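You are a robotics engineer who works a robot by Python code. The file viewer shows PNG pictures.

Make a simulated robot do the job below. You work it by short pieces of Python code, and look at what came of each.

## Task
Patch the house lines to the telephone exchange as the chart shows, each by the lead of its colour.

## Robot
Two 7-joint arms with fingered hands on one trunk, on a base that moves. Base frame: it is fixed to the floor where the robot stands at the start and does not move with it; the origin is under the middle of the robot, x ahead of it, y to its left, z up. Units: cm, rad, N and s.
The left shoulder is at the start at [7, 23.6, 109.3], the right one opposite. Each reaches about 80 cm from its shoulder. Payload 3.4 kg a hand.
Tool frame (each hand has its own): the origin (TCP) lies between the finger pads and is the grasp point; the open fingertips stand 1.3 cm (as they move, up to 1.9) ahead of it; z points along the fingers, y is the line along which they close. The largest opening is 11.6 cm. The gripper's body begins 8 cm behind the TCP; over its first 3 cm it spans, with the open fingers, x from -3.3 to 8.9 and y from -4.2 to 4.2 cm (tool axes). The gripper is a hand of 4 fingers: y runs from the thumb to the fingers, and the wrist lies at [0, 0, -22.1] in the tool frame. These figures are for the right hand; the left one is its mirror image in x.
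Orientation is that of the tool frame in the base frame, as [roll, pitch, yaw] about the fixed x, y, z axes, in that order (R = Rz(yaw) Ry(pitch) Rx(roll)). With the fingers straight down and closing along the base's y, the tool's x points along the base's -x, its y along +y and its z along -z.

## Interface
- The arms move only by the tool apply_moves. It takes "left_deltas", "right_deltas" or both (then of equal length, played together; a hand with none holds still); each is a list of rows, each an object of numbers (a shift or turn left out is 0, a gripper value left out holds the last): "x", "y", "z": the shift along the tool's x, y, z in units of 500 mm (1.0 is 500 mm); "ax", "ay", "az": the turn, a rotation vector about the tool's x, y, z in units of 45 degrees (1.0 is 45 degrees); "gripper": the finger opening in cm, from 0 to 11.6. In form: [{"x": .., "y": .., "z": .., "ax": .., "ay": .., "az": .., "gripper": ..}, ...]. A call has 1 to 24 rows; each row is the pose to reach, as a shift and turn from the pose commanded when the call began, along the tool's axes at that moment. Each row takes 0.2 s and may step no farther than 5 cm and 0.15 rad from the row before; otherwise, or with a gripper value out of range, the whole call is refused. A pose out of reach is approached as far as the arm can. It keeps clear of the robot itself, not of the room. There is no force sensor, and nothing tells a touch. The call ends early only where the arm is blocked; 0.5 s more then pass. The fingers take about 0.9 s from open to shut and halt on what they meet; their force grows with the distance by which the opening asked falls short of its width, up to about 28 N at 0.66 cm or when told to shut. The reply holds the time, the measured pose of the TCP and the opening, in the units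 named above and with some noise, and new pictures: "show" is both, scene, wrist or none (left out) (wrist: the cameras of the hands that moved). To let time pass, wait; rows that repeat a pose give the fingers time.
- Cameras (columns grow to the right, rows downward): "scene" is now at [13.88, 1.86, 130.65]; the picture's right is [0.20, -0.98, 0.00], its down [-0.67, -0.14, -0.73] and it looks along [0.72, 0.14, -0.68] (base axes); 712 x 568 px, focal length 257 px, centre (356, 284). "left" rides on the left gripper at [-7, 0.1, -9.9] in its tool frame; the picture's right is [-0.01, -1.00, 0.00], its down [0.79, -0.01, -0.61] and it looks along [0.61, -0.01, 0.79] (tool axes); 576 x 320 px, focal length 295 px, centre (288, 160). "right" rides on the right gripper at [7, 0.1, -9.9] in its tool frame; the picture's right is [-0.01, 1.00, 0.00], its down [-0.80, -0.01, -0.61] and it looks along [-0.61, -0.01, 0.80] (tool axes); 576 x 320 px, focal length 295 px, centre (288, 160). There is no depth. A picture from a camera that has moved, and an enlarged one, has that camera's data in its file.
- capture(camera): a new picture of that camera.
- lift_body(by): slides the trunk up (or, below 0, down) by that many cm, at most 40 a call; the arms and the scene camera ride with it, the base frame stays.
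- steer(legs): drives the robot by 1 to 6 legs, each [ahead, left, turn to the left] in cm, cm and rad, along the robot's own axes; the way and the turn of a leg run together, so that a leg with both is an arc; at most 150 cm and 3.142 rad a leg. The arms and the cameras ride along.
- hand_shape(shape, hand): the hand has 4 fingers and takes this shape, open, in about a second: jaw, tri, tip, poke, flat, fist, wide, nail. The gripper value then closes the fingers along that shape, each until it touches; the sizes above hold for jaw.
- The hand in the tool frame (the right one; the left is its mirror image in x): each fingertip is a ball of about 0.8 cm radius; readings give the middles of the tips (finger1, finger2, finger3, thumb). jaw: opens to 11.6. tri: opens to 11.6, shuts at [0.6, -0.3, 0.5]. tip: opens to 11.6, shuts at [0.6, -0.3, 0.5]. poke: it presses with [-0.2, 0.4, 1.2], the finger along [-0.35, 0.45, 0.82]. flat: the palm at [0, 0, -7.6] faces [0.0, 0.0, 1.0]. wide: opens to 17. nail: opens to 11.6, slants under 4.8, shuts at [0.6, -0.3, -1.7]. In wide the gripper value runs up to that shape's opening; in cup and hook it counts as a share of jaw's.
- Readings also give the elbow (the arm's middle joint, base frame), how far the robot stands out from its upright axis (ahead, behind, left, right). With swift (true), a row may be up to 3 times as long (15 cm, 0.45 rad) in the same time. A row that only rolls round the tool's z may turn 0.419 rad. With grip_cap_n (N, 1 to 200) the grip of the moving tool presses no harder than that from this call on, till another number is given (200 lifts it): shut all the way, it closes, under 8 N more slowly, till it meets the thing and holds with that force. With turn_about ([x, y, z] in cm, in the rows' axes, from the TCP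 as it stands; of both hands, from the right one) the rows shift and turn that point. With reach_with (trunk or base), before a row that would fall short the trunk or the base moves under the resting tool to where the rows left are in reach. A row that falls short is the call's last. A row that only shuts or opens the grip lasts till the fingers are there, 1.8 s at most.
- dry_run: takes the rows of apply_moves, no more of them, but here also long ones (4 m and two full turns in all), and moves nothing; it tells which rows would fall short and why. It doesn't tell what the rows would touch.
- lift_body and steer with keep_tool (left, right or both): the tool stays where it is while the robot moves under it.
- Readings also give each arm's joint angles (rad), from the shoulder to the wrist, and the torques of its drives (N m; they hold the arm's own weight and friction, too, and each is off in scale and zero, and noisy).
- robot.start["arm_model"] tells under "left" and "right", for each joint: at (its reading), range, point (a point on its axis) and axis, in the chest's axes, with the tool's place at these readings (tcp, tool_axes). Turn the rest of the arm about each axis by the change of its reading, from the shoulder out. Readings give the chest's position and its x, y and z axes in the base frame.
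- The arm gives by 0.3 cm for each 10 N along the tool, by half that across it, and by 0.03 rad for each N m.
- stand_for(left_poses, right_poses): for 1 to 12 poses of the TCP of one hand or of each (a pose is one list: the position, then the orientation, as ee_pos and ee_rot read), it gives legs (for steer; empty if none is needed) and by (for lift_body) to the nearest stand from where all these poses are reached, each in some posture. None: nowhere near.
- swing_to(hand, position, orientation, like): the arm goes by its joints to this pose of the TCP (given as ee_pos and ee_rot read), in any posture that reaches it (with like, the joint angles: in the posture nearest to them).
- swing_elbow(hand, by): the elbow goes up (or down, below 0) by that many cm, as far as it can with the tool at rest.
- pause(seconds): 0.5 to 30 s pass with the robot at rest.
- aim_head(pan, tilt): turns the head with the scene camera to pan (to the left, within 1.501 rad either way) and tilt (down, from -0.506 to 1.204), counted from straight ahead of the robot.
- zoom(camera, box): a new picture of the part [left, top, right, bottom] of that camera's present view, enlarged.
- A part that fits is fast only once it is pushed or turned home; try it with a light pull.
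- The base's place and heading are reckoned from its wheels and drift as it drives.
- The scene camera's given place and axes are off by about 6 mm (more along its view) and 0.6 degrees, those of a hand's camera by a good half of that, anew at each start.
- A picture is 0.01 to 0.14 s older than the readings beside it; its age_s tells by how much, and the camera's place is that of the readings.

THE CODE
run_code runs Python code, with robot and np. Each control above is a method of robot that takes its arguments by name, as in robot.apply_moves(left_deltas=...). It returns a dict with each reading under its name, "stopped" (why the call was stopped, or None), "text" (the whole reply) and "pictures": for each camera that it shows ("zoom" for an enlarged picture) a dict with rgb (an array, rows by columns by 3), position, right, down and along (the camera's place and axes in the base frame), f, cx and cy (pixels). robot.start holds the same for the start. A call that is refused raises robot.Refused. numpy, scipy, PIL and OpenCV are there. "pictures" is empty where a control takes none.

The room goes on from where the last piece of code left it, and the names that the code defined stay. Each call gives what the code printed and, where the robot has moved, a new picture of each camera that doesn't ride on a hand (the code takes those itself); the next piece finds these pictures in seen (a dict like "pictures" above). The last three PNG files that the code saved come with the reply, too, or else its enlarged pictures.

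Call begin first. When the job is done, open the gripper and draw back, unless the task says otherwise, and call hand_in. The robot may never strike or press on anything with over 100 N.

Request:
begin()

```text
The code runs in /workdir/runs/start0.
time_s: 0.0
left_ee_pos: [40.53, 29.29, 117.63]
left_ee_rot: [-3.141, 0.002, -3.14]
left_gripper_width: 11.59
left_shape: jaw
left_fingertips: [[-1.91, 6.61, 0.53], [1.89, 6.58, 0.6], [1.92, -6.55, 0.53], [-1.9, -6.66, 0.45]]
left_joint angles: [2.627, 0.901, -1.998, 1.546, 2.196, -2.012, 2.218]
left_joint torques: [7.41, -4.02, 4.36, -2.29, 0.05, 0.08, -0.03]
left_elbow: [17.33, 43.26, 125.12]
right_ee_pos: [41.17, -1.71, 112.69]
right_ee_rot: [-3.139, 0.0, 3.141]
right_gripper_width: 11.61
right_shape: jaw
right_fingertips: [[1.91, 6.57, 0.55], [-1.84, 6.6, 0.51], [-1.83, -6.58, 0.48], [1.97, -6.58, 0.49]]
right_joint angles: [1.984, 0.236, -1.262, 1.412, 1.939, -2.011, -0.248]
right_joint torques: [11.0, 1.0, 5.63, -2.39, 0.16, 0.04, -0.01]
right_elbow: [31.56, -27.41, 121.24]
trunk travel left (down, up): [-60.0, 34.0]
robot x, y, heading: [0.08, 0.13, -0.001]
stands out: [50.0, 26.3, 50.8, 34.2]
chest position: [0.22, 0.03, 109.49]
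chest axes: [[1.0, 0.0, -0.0026], [0.0, 1.0, -0.001], [0.0026, 0.001, 1.0]]
head pan, tilt: [0.199, 0.749]
at 0 s; pictures: scene
```

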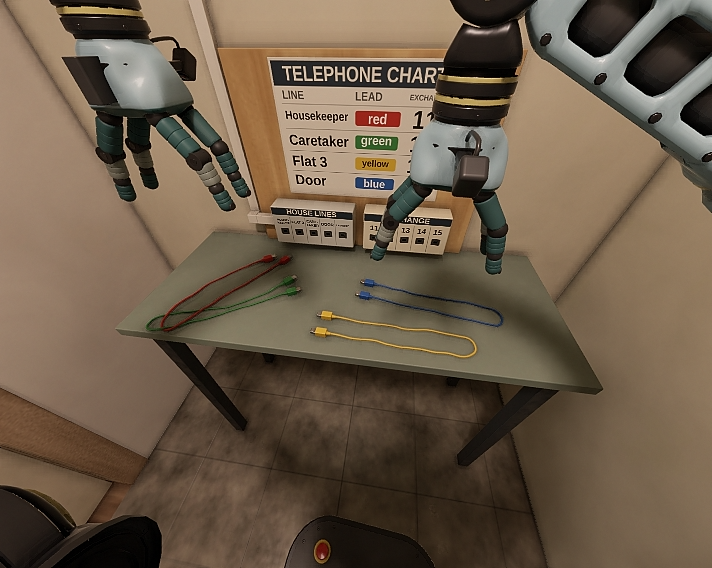

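```python
import json
print({k:v for k,v in robot.start.items() if k not in ('pictures','text')})
from PIL import Image
def save(p,name):
    Image.fromarray(p['rgb']).save(name)
r=robot.zoom(camera='scene',box=[255,180,465,270]); save(r['pictures']['zoom'],'a.png')
print(r['text'])
r=robot.zoom(camera='scene',box=[130,230,350,350]); save(r['pictures']['zoom'],'b.png')
r=robot.capture(camera='right'); save(r['pictures']['right'],'c.png')
```

```text
{'stopped': None, 'time_s': 0.0, 'left_ee_pos': [40.53, 29.29, 117.63], 'left_ee_rot': [-3.141, 0.002, -3.14], 'left_gripper_width': 11.59, 'left_shape': 'jaw', 'left_fingertips': [[-1.91, 6.61, 0.53], [1.89, 6.58, 0.6], [1.92, -6.55, 0.53], [-1.9, -6.66, 0.45]], 'left_joint angles': [2.627, 0.901, -1.998, 1.546, 2.196, -2.012, 2.218], 'left_joint torques': [7.41, -4.02, 4.36, -2.29, 0.05, 0.08, -0.03], 'left_elbow': [17.33, 43.26, 125.12], 'right_ee_pos': [41.17, -1.71, 112.69], 'right_ee_rot': [-3.139, 0.0, 3.141], 'right_gripper_width': 11.61, 'right_shape': 'jaw', 'right_fingertips': [[1.91, 6.57, 0.55], [-1.84, 6.6, 0.51], [-1.83, -6.58, 0.48], [1.97, -6.58, 0.49]], 'right_joint angles': [1.984, 0.236, -1.262, 1.412, 1.939, -2.011, -0.248], 'right_joint torques': [11.0, 1.0, 5.63, -2.39, 0.16, 0.04, -0.01], 'right_elbow': [31.56, -27.41, 121.24], 'trunk travel left (down, up)': [-60.0, 34.0], 'robot x, y, heading': [0.08, 0.13, -0.001], 'stands out': [50.0, 26.3, 50.8, 34.2], 'chest position': [0.22, 0.03, 109.49], 'chest axes': [[1.0, 0.0, -0.0026], [0.0, 1.0, -0.001], [0.0026, 0.001, 1.0]], 'head pan, tilt': [0.199, 0.749], 'arm_model': {'left': {'at': [2.62707, 0.90111, -1.99858, 1.54566, 2.19632, -2.01184, 2.21831], 'range': [[-1.15192, 2.96706], [-0.40143, 2.56563], [-2.56563, 2.56563], [0.03491, 2.51327], [-2.86234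, 2.86234], [-2.00713, 2.00713], [-3.00197, 3.00197]], 'point': [[6.72, 16.81, 0.04], [6.72, 23.5, 0.05], [9.22, 29.93, 4.5], [17.08, 43.31, 16.07], [24.87, 40.3, 21.79], [39.7, 29.04, 30.69], [39.74, 29.04, 25.19]], 'axis': [[0.0, -1.0, -0.001], [-0.8718, -0.0005, 0.4898], [-0.3041, -0.7835, -0.542], [0.6339, 0.2583, -0.729], [-0.7185, 0.5454, -0.4315], [-0.6032, -0.7976, -0.0038], [-0.0065, 0.0001, 1.0]], 'slides': [False, False, False, False, False, False, False], 'tcp': [39.85, 29.04, 8.55], 'tool_axes': [[-1.0, -0.0001, -0.0065], [-0.0001, 1.0, -0.0001], [0.0065, -0.0001, -1.0]]}, 'right': {'at': [1.98409, 0.23579, -1.26117, 1.41249, 1.93854, -2.01027, -0.24801], 'range': [[-1.15192, 2.96706], [-0.40143, 2.56563], [-2.56563, 2.56563], [0.03491, 2.51327], [-2.86234, 2.86234], [-2.00713, 2.00713], [-3.00197, 3.00197]], 'point': [[6.72, -17.03, 0.01], [6.72, -23.72, 0.0], [14.02, -25.64, 3.22], [31.28, -27.46, 11.8], [35.89, -20.02, 16.89], [40.42, -1.92, 25.7], [40.45, -1.92, 20.2]], 'axis': [[0.0, -1.0, -0.001], [0.404, 0.0009, -0.9148], [0.8895, -0.234, 0.3926], [-0.4499, -0.2971, 0.8422], [0.2195, 0.8773, 0.4268], [0.9695, -0.2449, 0.0046], [0.0049, 0.0003, -1.0]], 'slides': [False, False, False, False, False, False, False], 'tcp': [40.53, -1.91, 3.56], 'tool_axes': [[-1.0, -0.0006, -0.0049], [-0.0006, 1.0, 0.0003], [0.0049, 0.0003, -1.0]]}}}
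3.39 times; it has an f, cx and cy of its own
at 0 s; pictures: a.png, b.png, c.png
```

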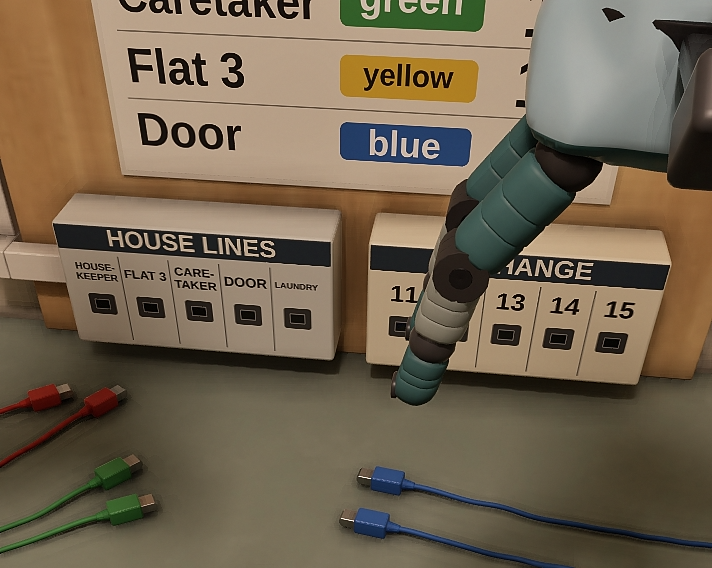

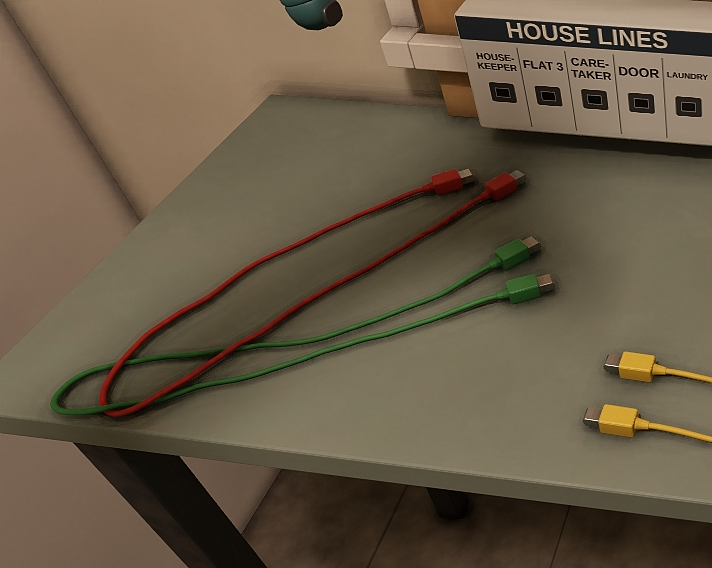

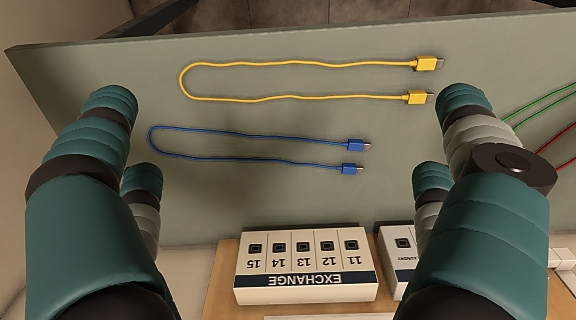

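```python
from scipy.spatial.transform import Rotation as Rot
import cv2, time
S={'last':robot.start}
def upd(r):
    if 'right_ee_pos' in r: S['last']=r
    return r
def pose(h,r=None):
    r=r or S['last']
    return np.array(r[h+'_ee_pos'],float), Rot.from_euler('xyz',r[h+'_ee_rot']).as_matrix()
def rows_to(p0,R0,wps,step=4.0,astep=0.12):
    # wps: list of (p,R,grip)
    rows=[];pp,RR=p0,R0
    for (p,R,g) in wps:
        p=np.array(p,float)
        d=np.linalg.norm(p-pp); rv=Rot.from_matrix(RR.T@R).as_rotvec(); a=np.linalg.norm(rv)
        n=max(1,int(np.ceil(max(d/step,a/astep)-1e-6)))
        for i in range(1,n+1):
            pi=pp+(p-pp)*i/n; Ri=RR@Rot.from_rotvec(rv*i/n).as_matrix()
            rows.append((pi,Ri,g))
        pp,RR=p,R
    return rows
def mkrow(p0,R0,p,R,g):
    t=R0.T@(p-p0)/50.; v=Rot.from_matrix(R0.T@R).as_rotvec()/(np.pi/4)
    d=dict(x=t[0],y=t[1],z=t[2],ax=v[0],ay=v[1],az=v[2])
    d={k:float(x) for k,x in d.items()}
    if g is not None: d['gripper']=float(g)
    return d
CMD={h:pose(h) for h in ('left','right')}
def resync(h): CMD[h]=pose(h)
def path(h,wps,step=4.0,astep=0.12,verbose=True,**kw):
    p0,R0=CMD[h]
    rows=rows_to(p0,R0,wps,step,astep)
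    r=None
    while rows:
        ch,rows=rows[:24],rows[24:]
        p0,R0=CMD[h]
        r=upd(robot.apply_moves(**{h+'_deltas':[mkrow(p0,R0,*x) for x in ch]},**kw))
        CMD[h]=(ch[-1][0],ch[-1][1])
        pm,Rm=pose(h)
        e=pm-CMD[h][0]; ea=Rot.from_matrix(Rm@CMD[h][1].T).as_rotvec()
        if r['stopped'] or np.linalg.norm(e)>1.0:
            print('STOP/ERR',r['stopped'],r['text'][:400]); resync(h); break
    if verbose: print(h,'at',pm.round(2),'err',e.round(2),ea.round(3),'w',r[h+'_gripper_width'],'t',r['time_s'])
    return r
def go(h,p=None,R=None,g=None,**kw):
    p=CMD[h][0] if p is None else np.array(p,float)
    R=CMD[h][1] if R is None else R
    return path(h,[(p,R,g)],**kw)
def ray(P,u,v):
    d=np.array(P['right'])*(u-P['cx'])/P['f']+np.array(P['down'])*(v-P['cy'])/P['f']+np.array(P['along'])
    return np.array(P['position'],float),d/np.linalg.norm(d)
def onplane(P,u,v,ax,val):
    o,d=ray(P,u,v); return o+d*(val-o[ax])/d[ax]
def proj(P,X):
    d=np.array(X,float)-np.array(P['position']); z=d@np.array(P['along'])
    return np.array([P['cx']+P['f']*(d@np.array(P['right']))/z,P['cy']+P['f']*(d@np.array(P['down']))/z])
def tri(obs):
    A=np.zeros((3,3));b=np.zeros(3)
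    for P,u,v in obs:
        o,d=ray(P,u,v);M=np.eye(3)-np.outer(d,d);A+=M;b+=M@o
    X=np.linalg.solve(A,b)
    return X,[ (proj(P,X)-[u,v]).round(1) for P,u,v in obs]
def cap(c,name=None):
    P=robot.capture(camera=c)['pictures'][c]
    if name: save(P,name)
    return P
def zoom(c,box,name=None):
    P=robot.zoom(camera=c,box=[int(b) for b in box])['pictures']['zoom']
    if name: save(P,name)
    return P
R0pic=cap('right'); S0=cap('scene')
print({k:v for k,v in R0pic.items() if k!='rgb'})
p,R=CMD['right']
go('right',[38,-26,112.7])
Z=zoom('scene',[250,40,480,260],'a.png')
R1pic=cap('right','b.png')
```

```text
{'position': array([ 34.11,  -1.62, 122.6 ]), 'right': array([ 0.0075,  1.    , -0.0034]), 'down': array([ 0.7963, -0.004 ,  0.6049]), 'along': array([ 0.6049, -0.0073, -0.7963]), 'f': 295.4, 'cx': 288.0, 'cy': 160.0, 'age_s': 0.115}
right at [ 37.92 -26.22 112.61] err [-0.08 -0.22 -0.09] [0.    0.002 0.   ] w 11.61 t 2.5
at 2 s; pictures: scene, a.png, b.png
```

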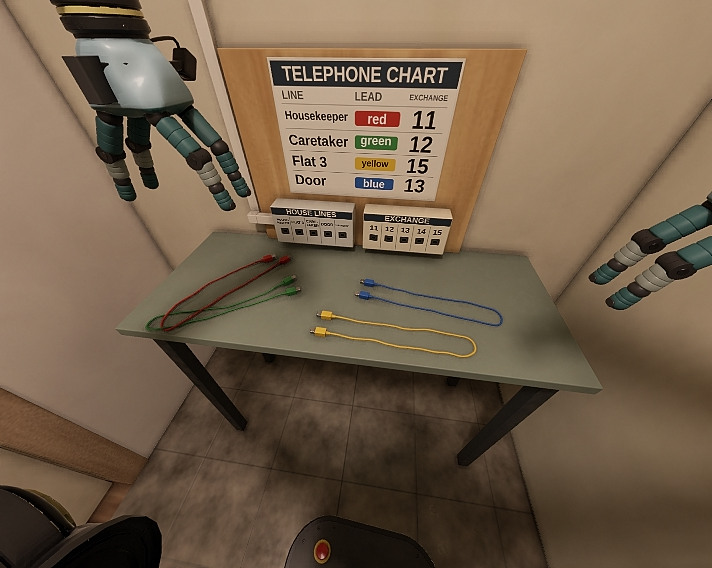

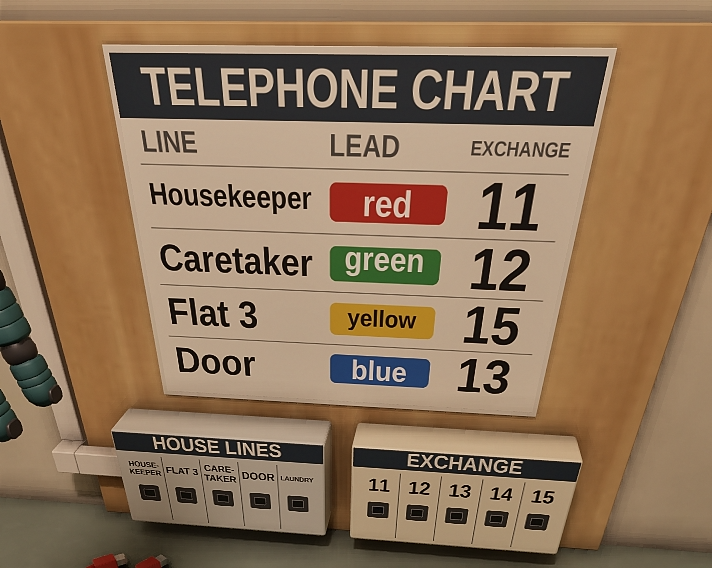

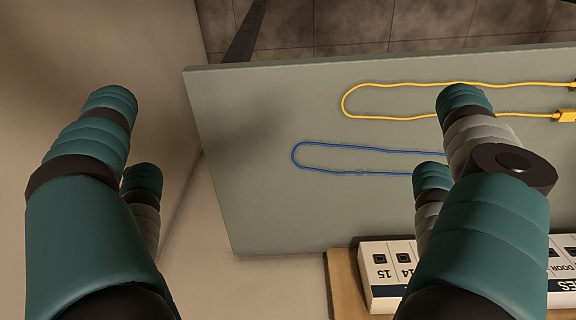

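```python
S1=seen['scene']
print({k:v for k,v in S1.items() if k!='rgb'})
print('15',tri([(Z,537,521),(R0pic,254.5,248),(R1pic,380,258)]))
print('11',tri([(Z,378,510),(R0pic,352,245)]))
print('table front right',tri([(S1,602,390),(R1pic,183,71)]))
print('table back right',tri([(S1,526,257),(R1pic,234,256)]))
print('yellow near',tri([(S1,320,331),(R0pic,426,64)]))
print('yellow far',tri([(S1,327,315.5),(R0pic,417,98)]))
print('blue near',tri([(S1,365,295.5),(R0pic,355,146)]))
print('blue far',tri([(S1,369,283),(R0pic,349,169)]))
zoom('scene',[290,265,400,350],'a.png')
zoom('scene',[265,195,365,260],'b.png')
zoom('scene',[355,195,455,260],'c.png')
```

```text
{'position': array([ 13.82,   1.72, 130.61]), 'right': array([ 1.982e-01, -9.802e-01, -5.000e-04]), 'down': array([-0.6691, -0.1349, -0.7309]), 'along': array([ 0.7163,  0.1452, -0.6825]), 'f': 256.9, 'cx': 356.0, 'cy': 284.0, 'age_s': 0.092}
15 (array([81.89520331, -8.55878557, 87.57749663]), [array([-0., -1.]), array([-0.1, -0.2]), array([-0.1, -0.4])])
11 (array([81.04264613,  9.9641099 , 87.36754309]), [array([-0.9, -1.8]), array([-0.8, -1.1])])
table front right (array([ 46.5310913 , -42.02966219,  79.79688643]), [array([-0.8, -1. ]), array([-0.9, -1.2])])
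table back right (array([ 92.41102777, -40.00493514,  79.22419642]), [array([ 0.2, -1.3]), array([-0.1, -1.8])])
yellow near (array([48.90632495, 17.82918489, 80.22223281]), [array([-0.6, -0.6]), array([-1.2, -0.7])])
yellow far (array([54.08454565, 17.7093263 , 80.2004928 ]), [array([-1. , -1.1]), array([-2.2, -1.5])])
blue near (array([63.4533155 ,  9.48230921, 79.68130431]), [array([-0.9, -0.8]), array([-1.7, -1. ])])
blue far (array([68.80402027,  9.15875054, 79.54367498]), [array([-0.6, -0.6]), array([-1.1, -0.8])])
at 2 s; pictures: a.png, b.png, c.png
```

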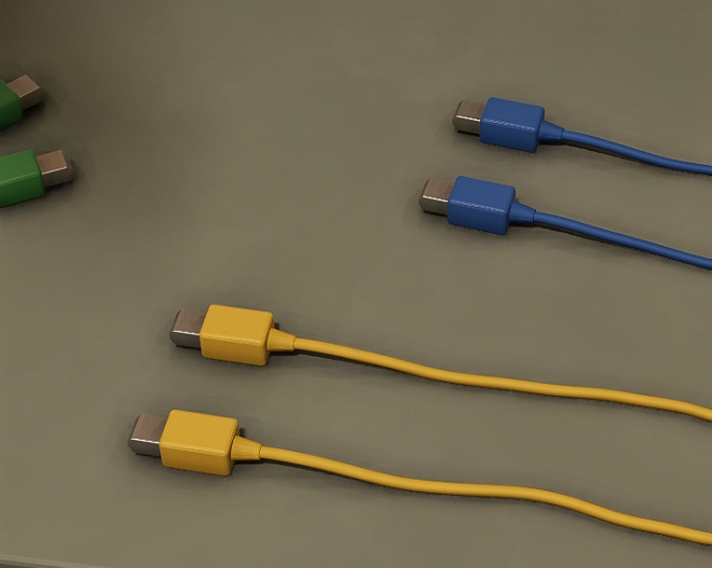

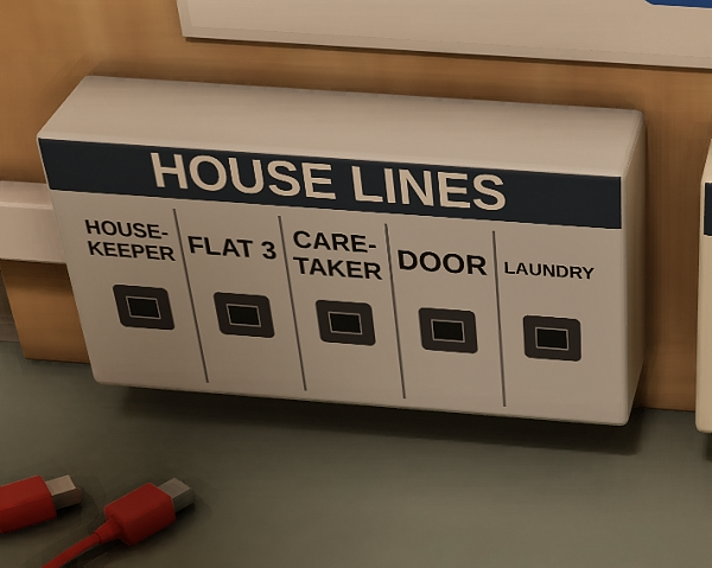

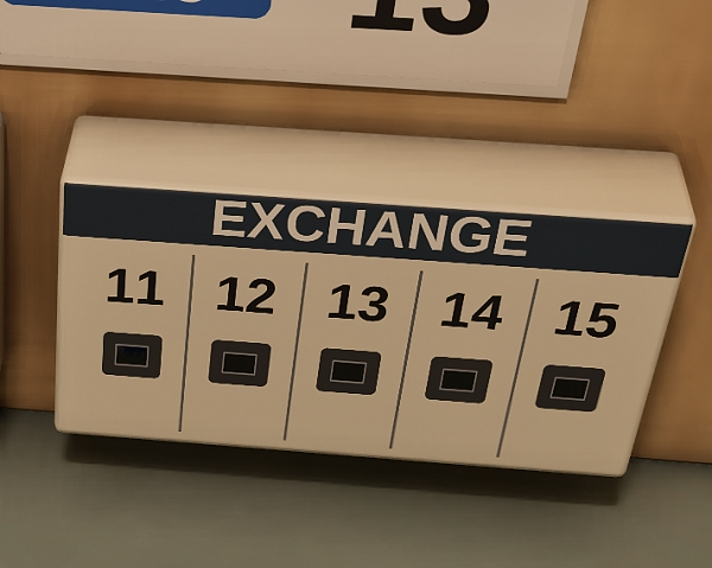

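```python
def grip(h,g,n=1,**kw):
    r=upd(robot.apply_moves(**{h+'_deltas':[{'gripper':float(g)}]*n},**kw)); return r
go('right',[42,-8,108])
ims=[]
for sh in ['tri','tip','nail']:
    r=upd(robot.hand_shape(shape=sh,hand='right'))
    print(sh,r['right_gripper_width'],r['right_fingertips'])
    for g in [4.5,3.2,2.0]:
        r=grip('right',g); print('  ',g,r['right_gripper_width'],r['right_fingertips'])
    a=cap('right')['rgb']
    P=cap('scene'); c=proj(P,CMD['right'][0]+[0,0,5])
    b=zoom('scene',[c[0]-90,c[1]-70,c[0]+90,c[1]+70])['rgb']
    b=cv2.resize(b,(int(b.shape[1]*320/b.shape[0]),320))
    ims.append(np.hstack([a,b]))
Image.fromarray(np.vstack(ims)).save('a.png')
```

```text
right at [ 41.91  -8.3  108.18] err [-0.09 -0.3   0.18] [-0.001  0.002  0.   ] w 11.61 t 4.2
tri 11.61 [[1.91, 6.57, 0.55], [-1.84, 6.6, 0.51], [-1.83, -6.58, 0.48], [1.97, -6.58, 0.49]]
   4.5 4.47 [[1.93, 3.06, 0.47], [-1.85, 2.95, 0.39], [-1.87, -2.91, 0.35], [1.92, -3.04, 0.56]]
   3.2 3.17 [[1.93, 2.35, 0.4], [-1.86, 2.34, 0.45], [-1.87, -2.3, 0.43], [1.88, -2.29, 0.41]]
   2.0 1.65 [[1.88, 0.73, 0.2], [-1.87, 0.69, 0.17], [-1.87, -0.84, 0.14], [1.89, -1.12, 0.1]]
tip 11.57 [[1.88, 6.36, 0.49], [-1.96, 6.34, 0.58], [-1.87, -6.39, 0.47], [1.97, -6.49, 0.5]]
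   4.5 4.43 [[1.99, 3.03, 0.5], [-1.94, 2.94, 0.51], [-1.91, -3.02, 0.52], [1.87, -2.99, 0.48]]
   3.2 3.04 [[1.95, 2.3, 0.45], [-1.85, 2.33, 0.47], [-1.87, -2.38, 0.51], [1.9, -2.37, 0.5]]
   2.0 1.9 [[1.89, 1.76, 0.34], [-2.01, 1.87, 0.51], [-1.94, -1.76, 0.55], [1.94, -1.8, 0.53]]
nail 11.48 [[1.91, 6.45, 0.5], [-1.87, 6.34, 0.53], [-1.86, -6.5, 0.47], [1.92, -6.43, 0.43]]
   4.5 4.57 [[1.94, 2.71, -1.44], [-1.87, 2.67, -1.36], [-1.94, -2.71, -1.4], [1.99, -2.81, -1.36]]
   3.2 3.14 [[1.9, 2.29, -1.71], [-1.85, 2.24, -1.76], [-1.86, -2.31, -1.78], [1.91, -2.41, -1.79]]
   2.0 1.75 [[1.81, 1.47, -2.0], [-1.84, 1.38, -2.02], [-1.96, -1.37, -2.0], [1.91, -1.5, -1.83]]
at 20 s; pictures: scene, a.png
```

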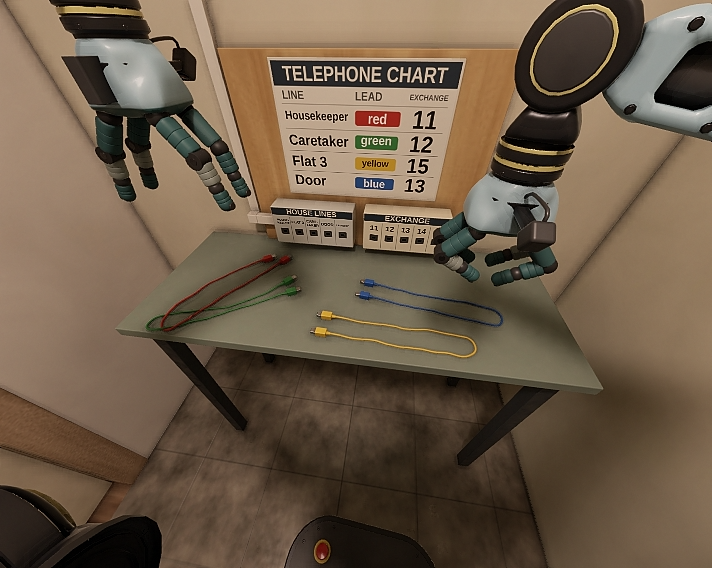

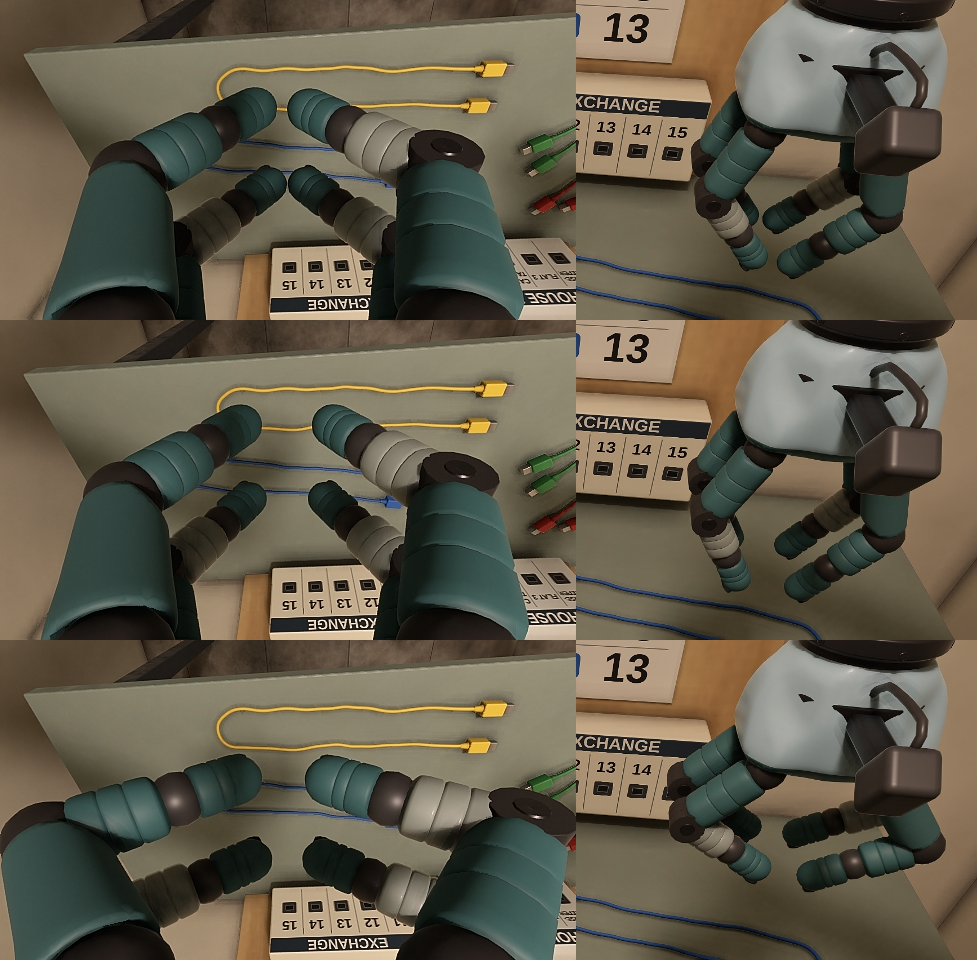

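```python
ims=[]
for sh in ['jaw','tri','tip']:
    r=upd(robot.hand_shape(shape=sh,hand='right'))
    print(sh,r['right_gripper_width'])
    row=[]
    for g in [2.6,2.0,1.4,0.0]:
        r=grip('right',g,3); print('  ',g,r['right_gripper_width'],r['right_fingertips'])
        if g in (2.0,0.0): row.append(cap('right')['rgb'])
    ims.append(np.hstack(row))
Image.fromarray(np.vstack(ims)).save('a.png')
```

```text
jaw 11.35
   2.6 2.57 [[1.84, 2.11, 0.51], [-1.96, 2.06, 0.38], [-1.88, -2.02, 0.52], [1.82, -2.11, 0.52]]
   2.0 2.06 [[1.89, 1.66, 0.44], [-1.85, 1.64, 0.43], [-1.89, -1.63, 0.39], [1.91, -1.75, 0.37]]
   1.4 1.25 [[1.87, 1.49, 0.52], [-1.89, 1.48, 0.49], [-1.9, -1.54, 0.52], [1.88, -1.53, 0.53]]
   0.0 0.0 [[1.95, 0.57, 0.48], [-1.84, 0.5, 0.4], [-1.89, -0.48, 0.36], [1.89, -0.4, 0.39]]
tri 11.53
   2.6 2.56 [[1.92, 2.04, 0.45], [-1.93, 2.1, 0.53], [-1.87, -2.01, 0.53], [1.85, -2.07, 0.57]]
   2.0 2.06 [[1.9, 1.71, 0.36], [-1.9, 1.73, 0.41], [-1.96, -1.7, 0.41], [1.97, -1.78, 0.43]]
   1.4 1.29 [[1.91, 1.48, 0.42], [-1.92, 1.49, 0.56], [-1.88, -1.58, 0.4], [1.85, -1.51, 0.5]]
   0.0 0.01 [[1.9, 0.58, 0.41], [-1.9, 0.42, 0.41], [-1.94, -0.52, 0.43], [1.88, -0.3, 0.45]]
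tip 11.52
   2.6 2.51 [[1.85, 2.14, 0.47], [-1.92, 2.05, 0.53], [-1.94, -2.09, 0.5], [1.9, -2.12, 0.52]]
   2.0 2.07 [[1.87, 1.76, 0.38], [-1.98, 1.74, 0.36], [-1.86, -1.67, 0.47], [1.89, -1.86, 0.38]]
   1.4 1.3 [[1.86, 1.45, 0.56], [-1.85, 1.5, 0.45], [-1.96, -1.54, 0.5], [1.91, -1.54, 0.55]]
   0.0 0.01 [[1.9, 0.63, 0.48], [-1.91, 0.51, 0.34], [-1.97, -0.51, 0.43], [1.9, -0.27, 0.38]]
at 40 s; pictures: scene, a.png
```

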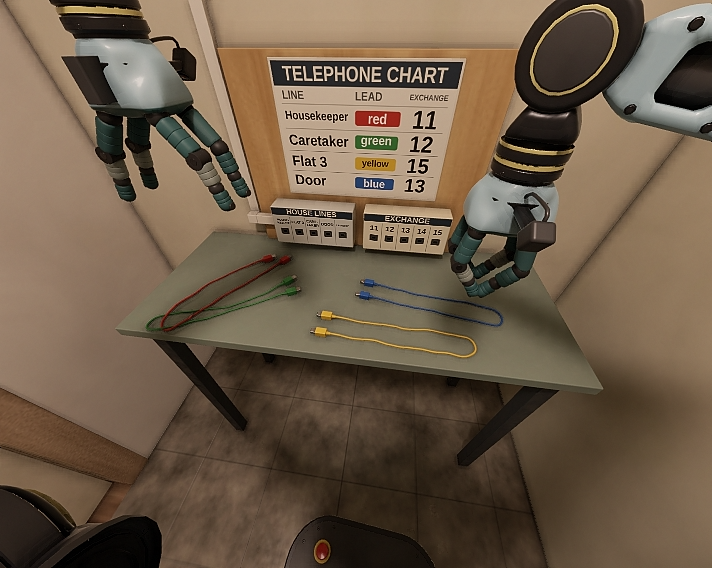

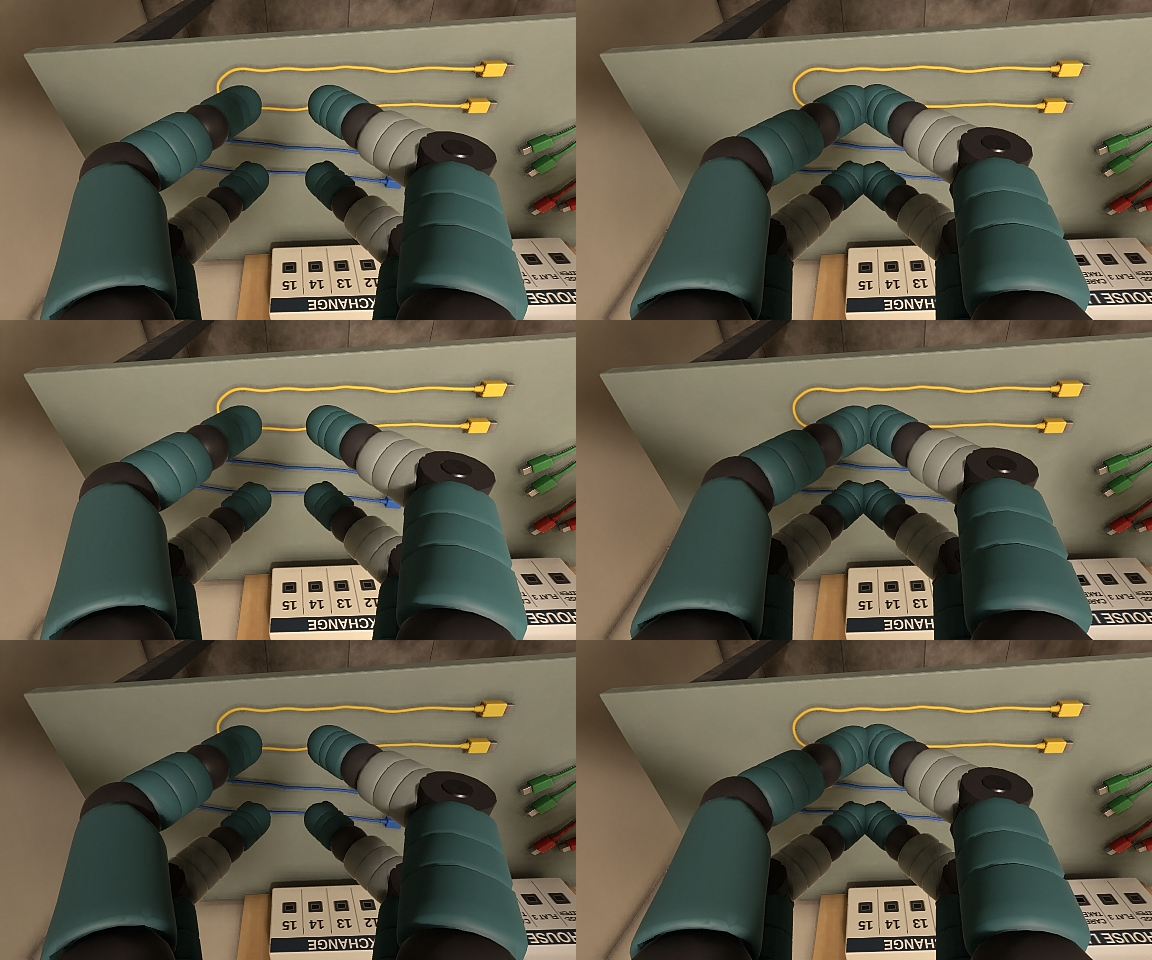

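```python
r=upd(robot.hand_shape(shape='jaw',hand='right'))
ims=[]
for pan,tilt in [(0.0,1.2),(1.1,0.6),(-1.1,0.6)]:
    r=upd(robot.aim_head(pan=pan,tilt=tilt)); P=r['pictures']['scene']; ims.append(P)
for i,n in enumerate('abc'): save(ims[i],n+'.png')
r=upd(robot.aim_head(pan=0.2,tilt=0.8))
for nm,(u,v) in dict(fl=(116,329),bl=(215,231),fr=(602,390),br=(526,257),red1=(267,259),red2=(285,260),g1=(289,281),g2=(292,291)).items():
    print(nm,onplane(S1,u,v,2,79.3).round(1))
for nm,(u,v) in dict(hk=(150,493),f3=(186,495),ct=(222,498),door=(260,501),la=(298,504),e11=(378,510),e15=(537,521)).items():
    print(nm,onplane(Z,u,v,0,81.5).round(1))
```

```text
fl [40.  67.4 79.3]
bl [85.8 70.4 79.3]
fr [ 46.7 -42.5  79.3]
br [ 91.5 -39.7  79.3]
red1 [73.7 43.5 79.3]
red2 [74.3 37.5 79.3]
g1 [65.  32.4 79.3]
g2 [61.2 29.9 79.3]
hk [81.5 39.2 85.6]
f3 [81.5 34.3 85.9]
ct [81.5 29.6 86.1]
door [81.5 24.6 86.3]
la [81.5 19.8 86.4]
e11 [81.5  9.9 86.8]
e15 [81.5 -8.5 87.7]
at 48 s; pictures: scene, a.png, b.png, c.png
```

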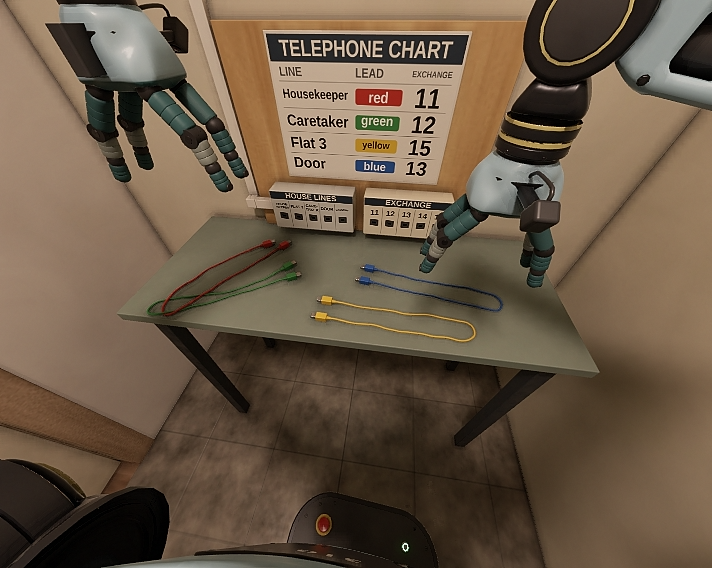

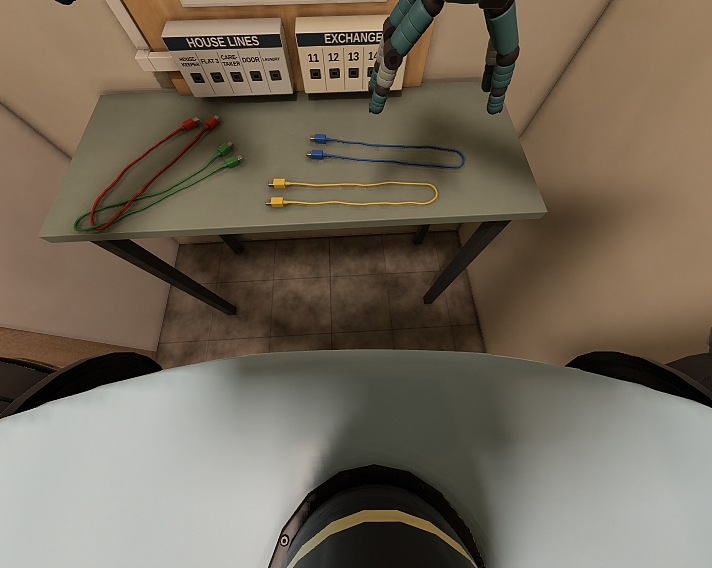

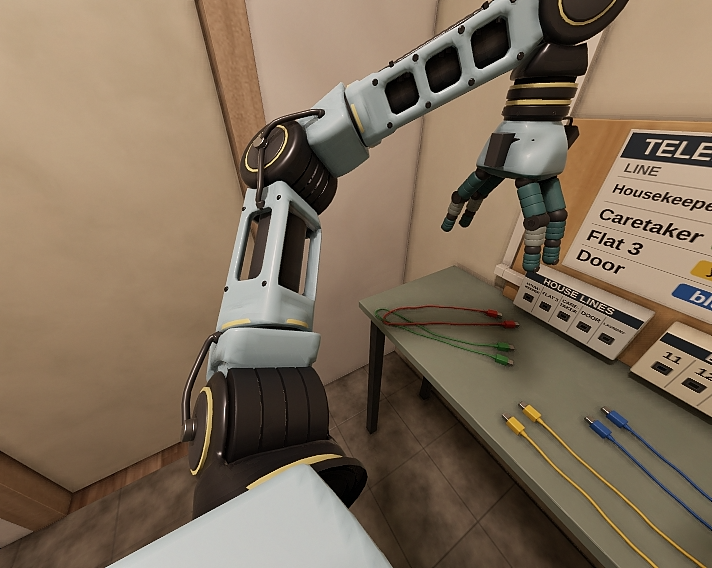

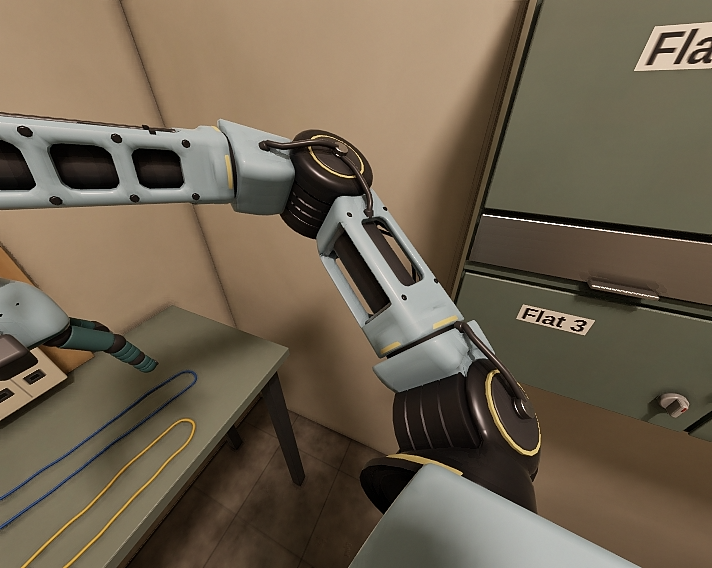

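```python
A=ims[0]
for nm,(u,v) in dict(rc=(460,237),r2=(485,350),lc=(177,245),l2=(157,350),legL=(232,314),legR=(428,303)).items():
    print(nm,onplane(A,u,v,2,0).round(1))
def Rv(yaw,tilt=0.0):
    # right hand, fingers down, tool -x along heading yaw; tilt>0 leans the fingers forward
    return Rot.from_euler('z',yaw).as_matrix()@Rot.from_euler('y',-tilt).as_matrix()@np.diag([-1.,1,-1])
def pl(p,R): return [float(x) for x in p]+[float(x) for x in Rot.from_matrix(R).as_euler('xyz')]
print(robot.stand_for(right_poses=[pl([76,37,88],Rv(0.06)),pl([78,-8.5,88],Rv(0.06)),pl([72,44,80.5],Rv(-0.8)),pl([49,16,80.5],Rv(1.57))])['text'])
r=upd(robot.steer(legs=[[18,15,0.06]]))
print(r['text'])
for h in CMD: resync(h)
```

```text
rc [ 88.9 -59.3   0. ]
r2 [ 26.  -62.3   0. ]
lc [ 83.5 101.    0. ]
l2 [25.8 96.1  0. ]
legL [43.7 63.   0. ]
legR [ 49.6 -37.1   0. ]
legs: [[30.0, 30.0, 0.0], [0.0, 0.0, 0.524]]
by: 20.0
time_s: 50.6
left_ee_pos: [55.96, 47.07, 117.68]
left_ee_rot: [-3.141, 0.003, -3.074]
left_gripper_width: 11.59
left_shape: jaw
left_fingertips: [[-1.91, 6.61, 0.53], [1.89, 6.58, 0.6], [1.92, -6.55, 0.53], [-1.9, -6.66, 0.45]]
left_joint angles: [2.627, 0.901, -1.998, 1.545, 2.197, -2.012, 2.218]
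left_joint torques: [6.94, -4.61, 4.35, -2.67, -0.07, 0.18, -0.04]
left_elbow: [32.42, 59.59, 125.12]
right_ee_pos: [60.19, 9.68, 108.17]
right_ee_rot: [-3.141, 0.001, -3.073]
right_gripper_width: 11.53
right_shape: jaw
right_fingertips: [[1.85, 6.64, 0.39], [-1.93, 6.64, 0.49], [-1.87, -6.64, 0.37], [1.86, -6.62, 0.49]]
right_joint angles: [2.231, 0.508, -1.71, 1.651, 2.157, -1.712, -0.426]
right_joint torques: [9.84, 0.04, 5.49, -4.16, 0.11, 0.07, -0.03]
right_elbow: [47.13, -17.47, 124.43]
trunk travel left (down, up): [-60.0, 34.0]
robot x, y, heading: [16.99, 15.39, 0.065]
stands out: [49.9, 26.3, 50.8, 40.9]
chest position: [17.74, 15.22, 109.25]
chest axes: [[0.9978, 0.0666, -0.002], [-0.0666, 0.9978, -0.0004], [0.002, 0.0005, 1.0]]
head pan, tilt: [0.201, 0.799]
at 51 s; pictures: scene
```

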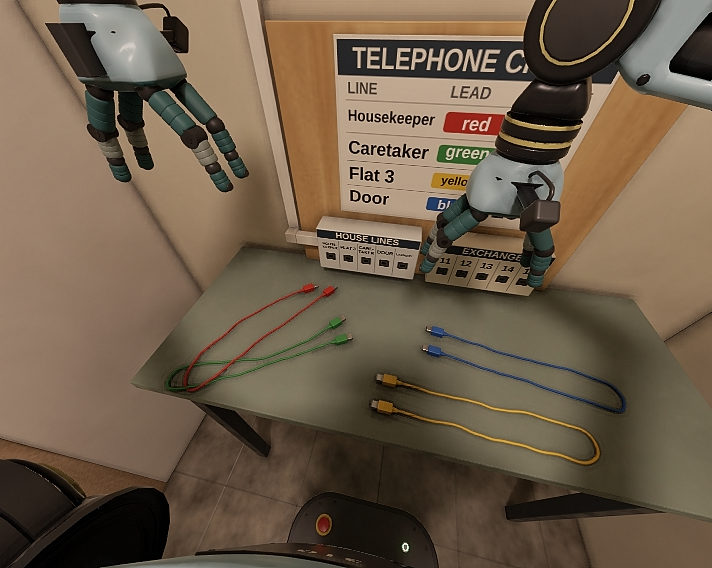

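```python
AM=robot.start['arm_model']
def chest(r=None):
    r=r or S['last']; return np.array(r['chest position'],float), np.array(r['chest axes'],float).T
def fk(h,q,pts=False):
    m=AM[h]; R=np.eye(3); t=np.zeros(3); P=[]
    for i in range(7):
        a=np.array(m['axis'][i]);a=a/np.linalg.norm(a); p=np.array(m['point'][i])
        P.append(R@p+t)
        Ri=Rot.from_rotvec(a*(q[i]-m['at'][i])).as_matrix()
        t=R@(p-Ri@p)+t; R=R@Ri
    out=(R@np.array(m['tcp'])+t, R@np.array(m['tool_axes']).T)
    return out+(P,) if pts else out
c,C=chest()
for h in ('left','right'):
    p,R=fk(h,S['last'][h+'_joint angles']); print(h,c+C@p,pose(h)[0])
m=AM['right']; pts=np.array(m['point']); print(np.linalg.norm(pts[3]-pts[1]),np.linalg.norm(pts[5]-pts[3]))
go('right',[64,8,92],Rv(0.06),g=11.6)
Pa=cap('right','a.png')
print(S['last']['right_joint angles'],S['last']['right_elbow'])
```

```text
left [ 55.5821212   46.84173247 117.73076529] [ 55.96  47.07 117.68]
right [ 59.67077332   9.6472174  108.22070018] [ 60.19   9.68 108.17]
27.50311255112774 30.480177164839443
right at [63.77  7.97 92.02] err [-0.23 -0.03  0.02] [-0.003 -0.003 -0.003] w 11.53 t 52.2
[1.984, 0.572, -1.904, 1.78, 1.885, -1.408, -0.438] [49.82, -18.98, 118.55]
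at 52 s; pictures: scene, a.png
```

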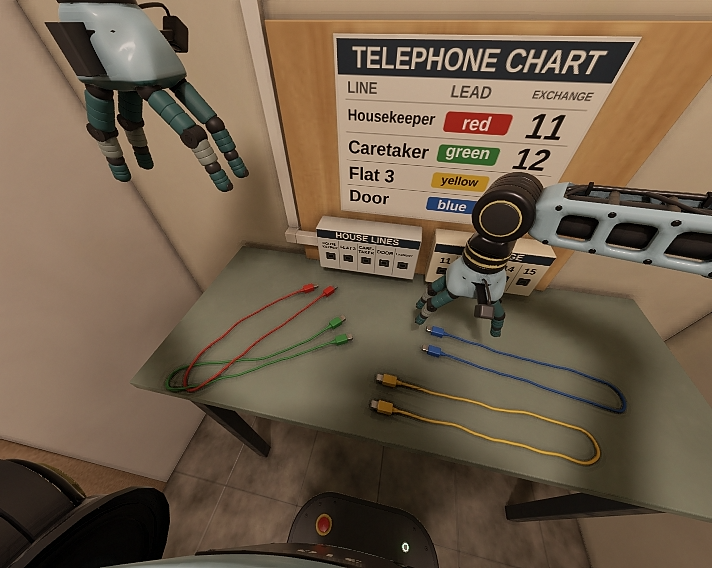

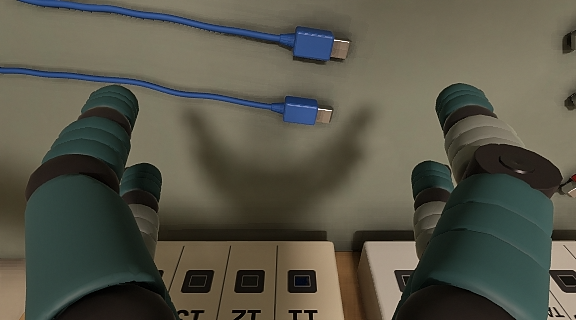

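```python
def zat(c,X,half=48,name=None,P=None):
    P=P or cap(c); u,v=proj(P,X); H,W=P['rgb'].shape[:2]
    hw=half; hh=half*H/W
    u=np.clip(u,hw,W-hw); v=np.clip(v,hh,H-hh)
    return zoom(c,[round(u-hw),round(v-hh),round(u+hw),round(v+hh)],name)
def grid(ims,name,cols=2):
    ims=[i['rgb'] if isinstance(i,dict) else i for i in ims]
    H=max(i.shape[0] for i in ims);W=max(i.shape[1] for i in ims)
    rows=(len(ims)+cols-1)//cols
    G=np.zeros((H*rows,W*cols,3),np.uint8)
    for k,i in enumerate(ims): G[(k//cols)*H:(k//cols)*H+i.shape[0],(k%cols)*W:(k%cols)*W+i.shape[1]]=i
    Image.fromarray(G).save(name)
Za=zoom('right',[270,18,366,71]); Zb=zoom('right',[255,83,351,136]); Zc=zoom('right',[228,255,324,308])
print(Za['rgb'].shape,Za['f'],Za['cx'],Za['cy'])
go('right',[64,8,88],Rv(0.06,0.55))
Pb=cap('right')
Zd=zat('right',[81,10,87],P=Pb); Ze=zat('right',[81.3,5.4,87],P=Pb)
grid([Za,Zb,Zc,Pb,Zd,Ze],'a.png')
```

```text
(320, 576, 3) 1772.3 108.0 853.0
right at [63.89  7.86 88.15] err [-0.11 -0.14  0.15] [-0.001  0.005 -0.002] w 11.53 t 53.9
at 54 s; pictures: scene, a.png
```

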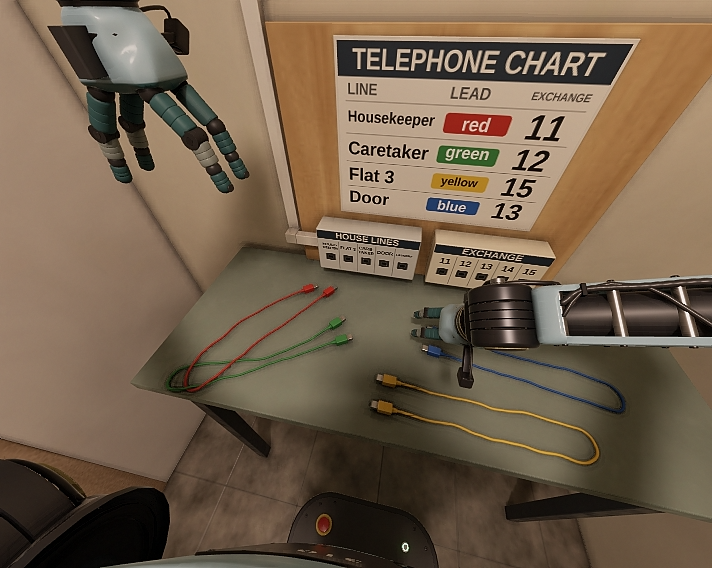

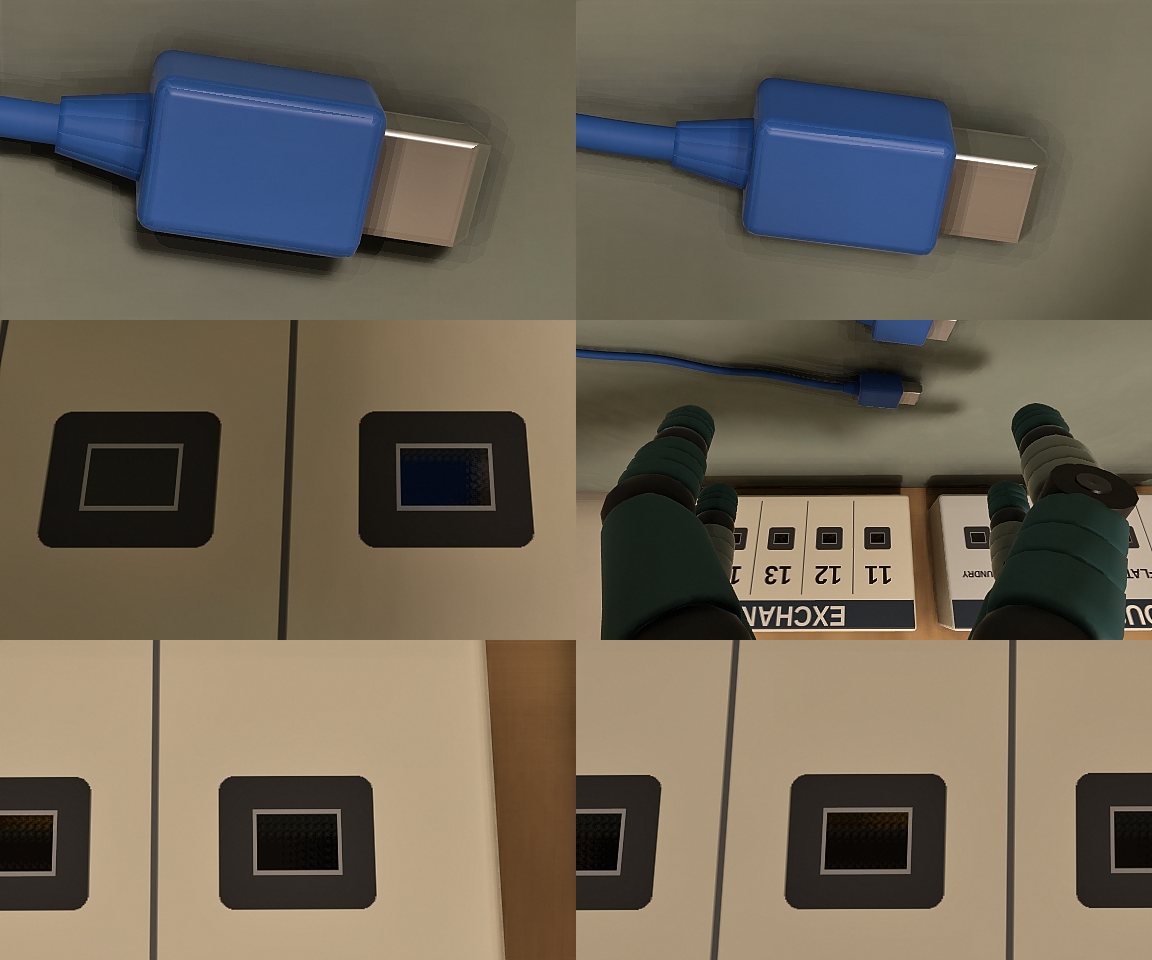

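```python
for a,b in zip([(396,124),(492,124),(497,191),(396,191)],[(252,169),(341,169),(343,235),(253,235)]):
    print(tri([(Zc,*a),(Zd,*b)]))
for a,b in zip([(87,124),(184,124),(179,191),(79,191)],[(247,167),(336,167),(336,233),(244,234)]):
    print(tri([(Zc,*a),(Ze,*b)]))
Zf=zoom('right',[268,45,364,98])
go('right',[66,12,86],Rv(1.0,0.0))
Pc=cap('right'); Zg=zat('right',[68.8,9.2,80],P=Pc)
grid([Zb,Zf,Pc,Zg],'a.png')
```

```text
(array([80.4959326 ,  9.33753893, 87.24553237]), [array([-0.5,  0.1]), array([0.3, 0.1])])
(array([80.40118246, 10.74602474, 87.25695756]), [array([0.2, 0.1]), array([-0.3,  0.1])])
(array([80.37035778, 10.74849529, 88.30601955]), [array([-0.3,  0.1]), array([0.1, 0.1])])
(array([80.4653252 ,  9.33031681, 88.29563866]), [array([0.1, 0.1]), array([-0.2,  0.1])])
(array([80.76235238,  4.81697319, 87.23095613]), [array([-0.7,  0. ]), array([0.4, 0. ])])
(array([80.66830104,  6.23075608, 87.24197527]), [array([-1.2,  0.1]), array([0.9, 0. ])])
(array([80.66905695,  6.25236826, 88.27467499]), [array([-0.7,  0.1]), array([0.4, 0. ])])
(array([80.72707543,  4.82997506, 88.28516018]), [array([-1.3,  0. ]), array([0.9, 0. ])])
right at [65.77 11.88 85.96] err [-0.23 -0.12 -0.04] [-0.002  0.002  0.001] w 11.53 t 56.2
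at 56 s; pictures: scene, a.png
```

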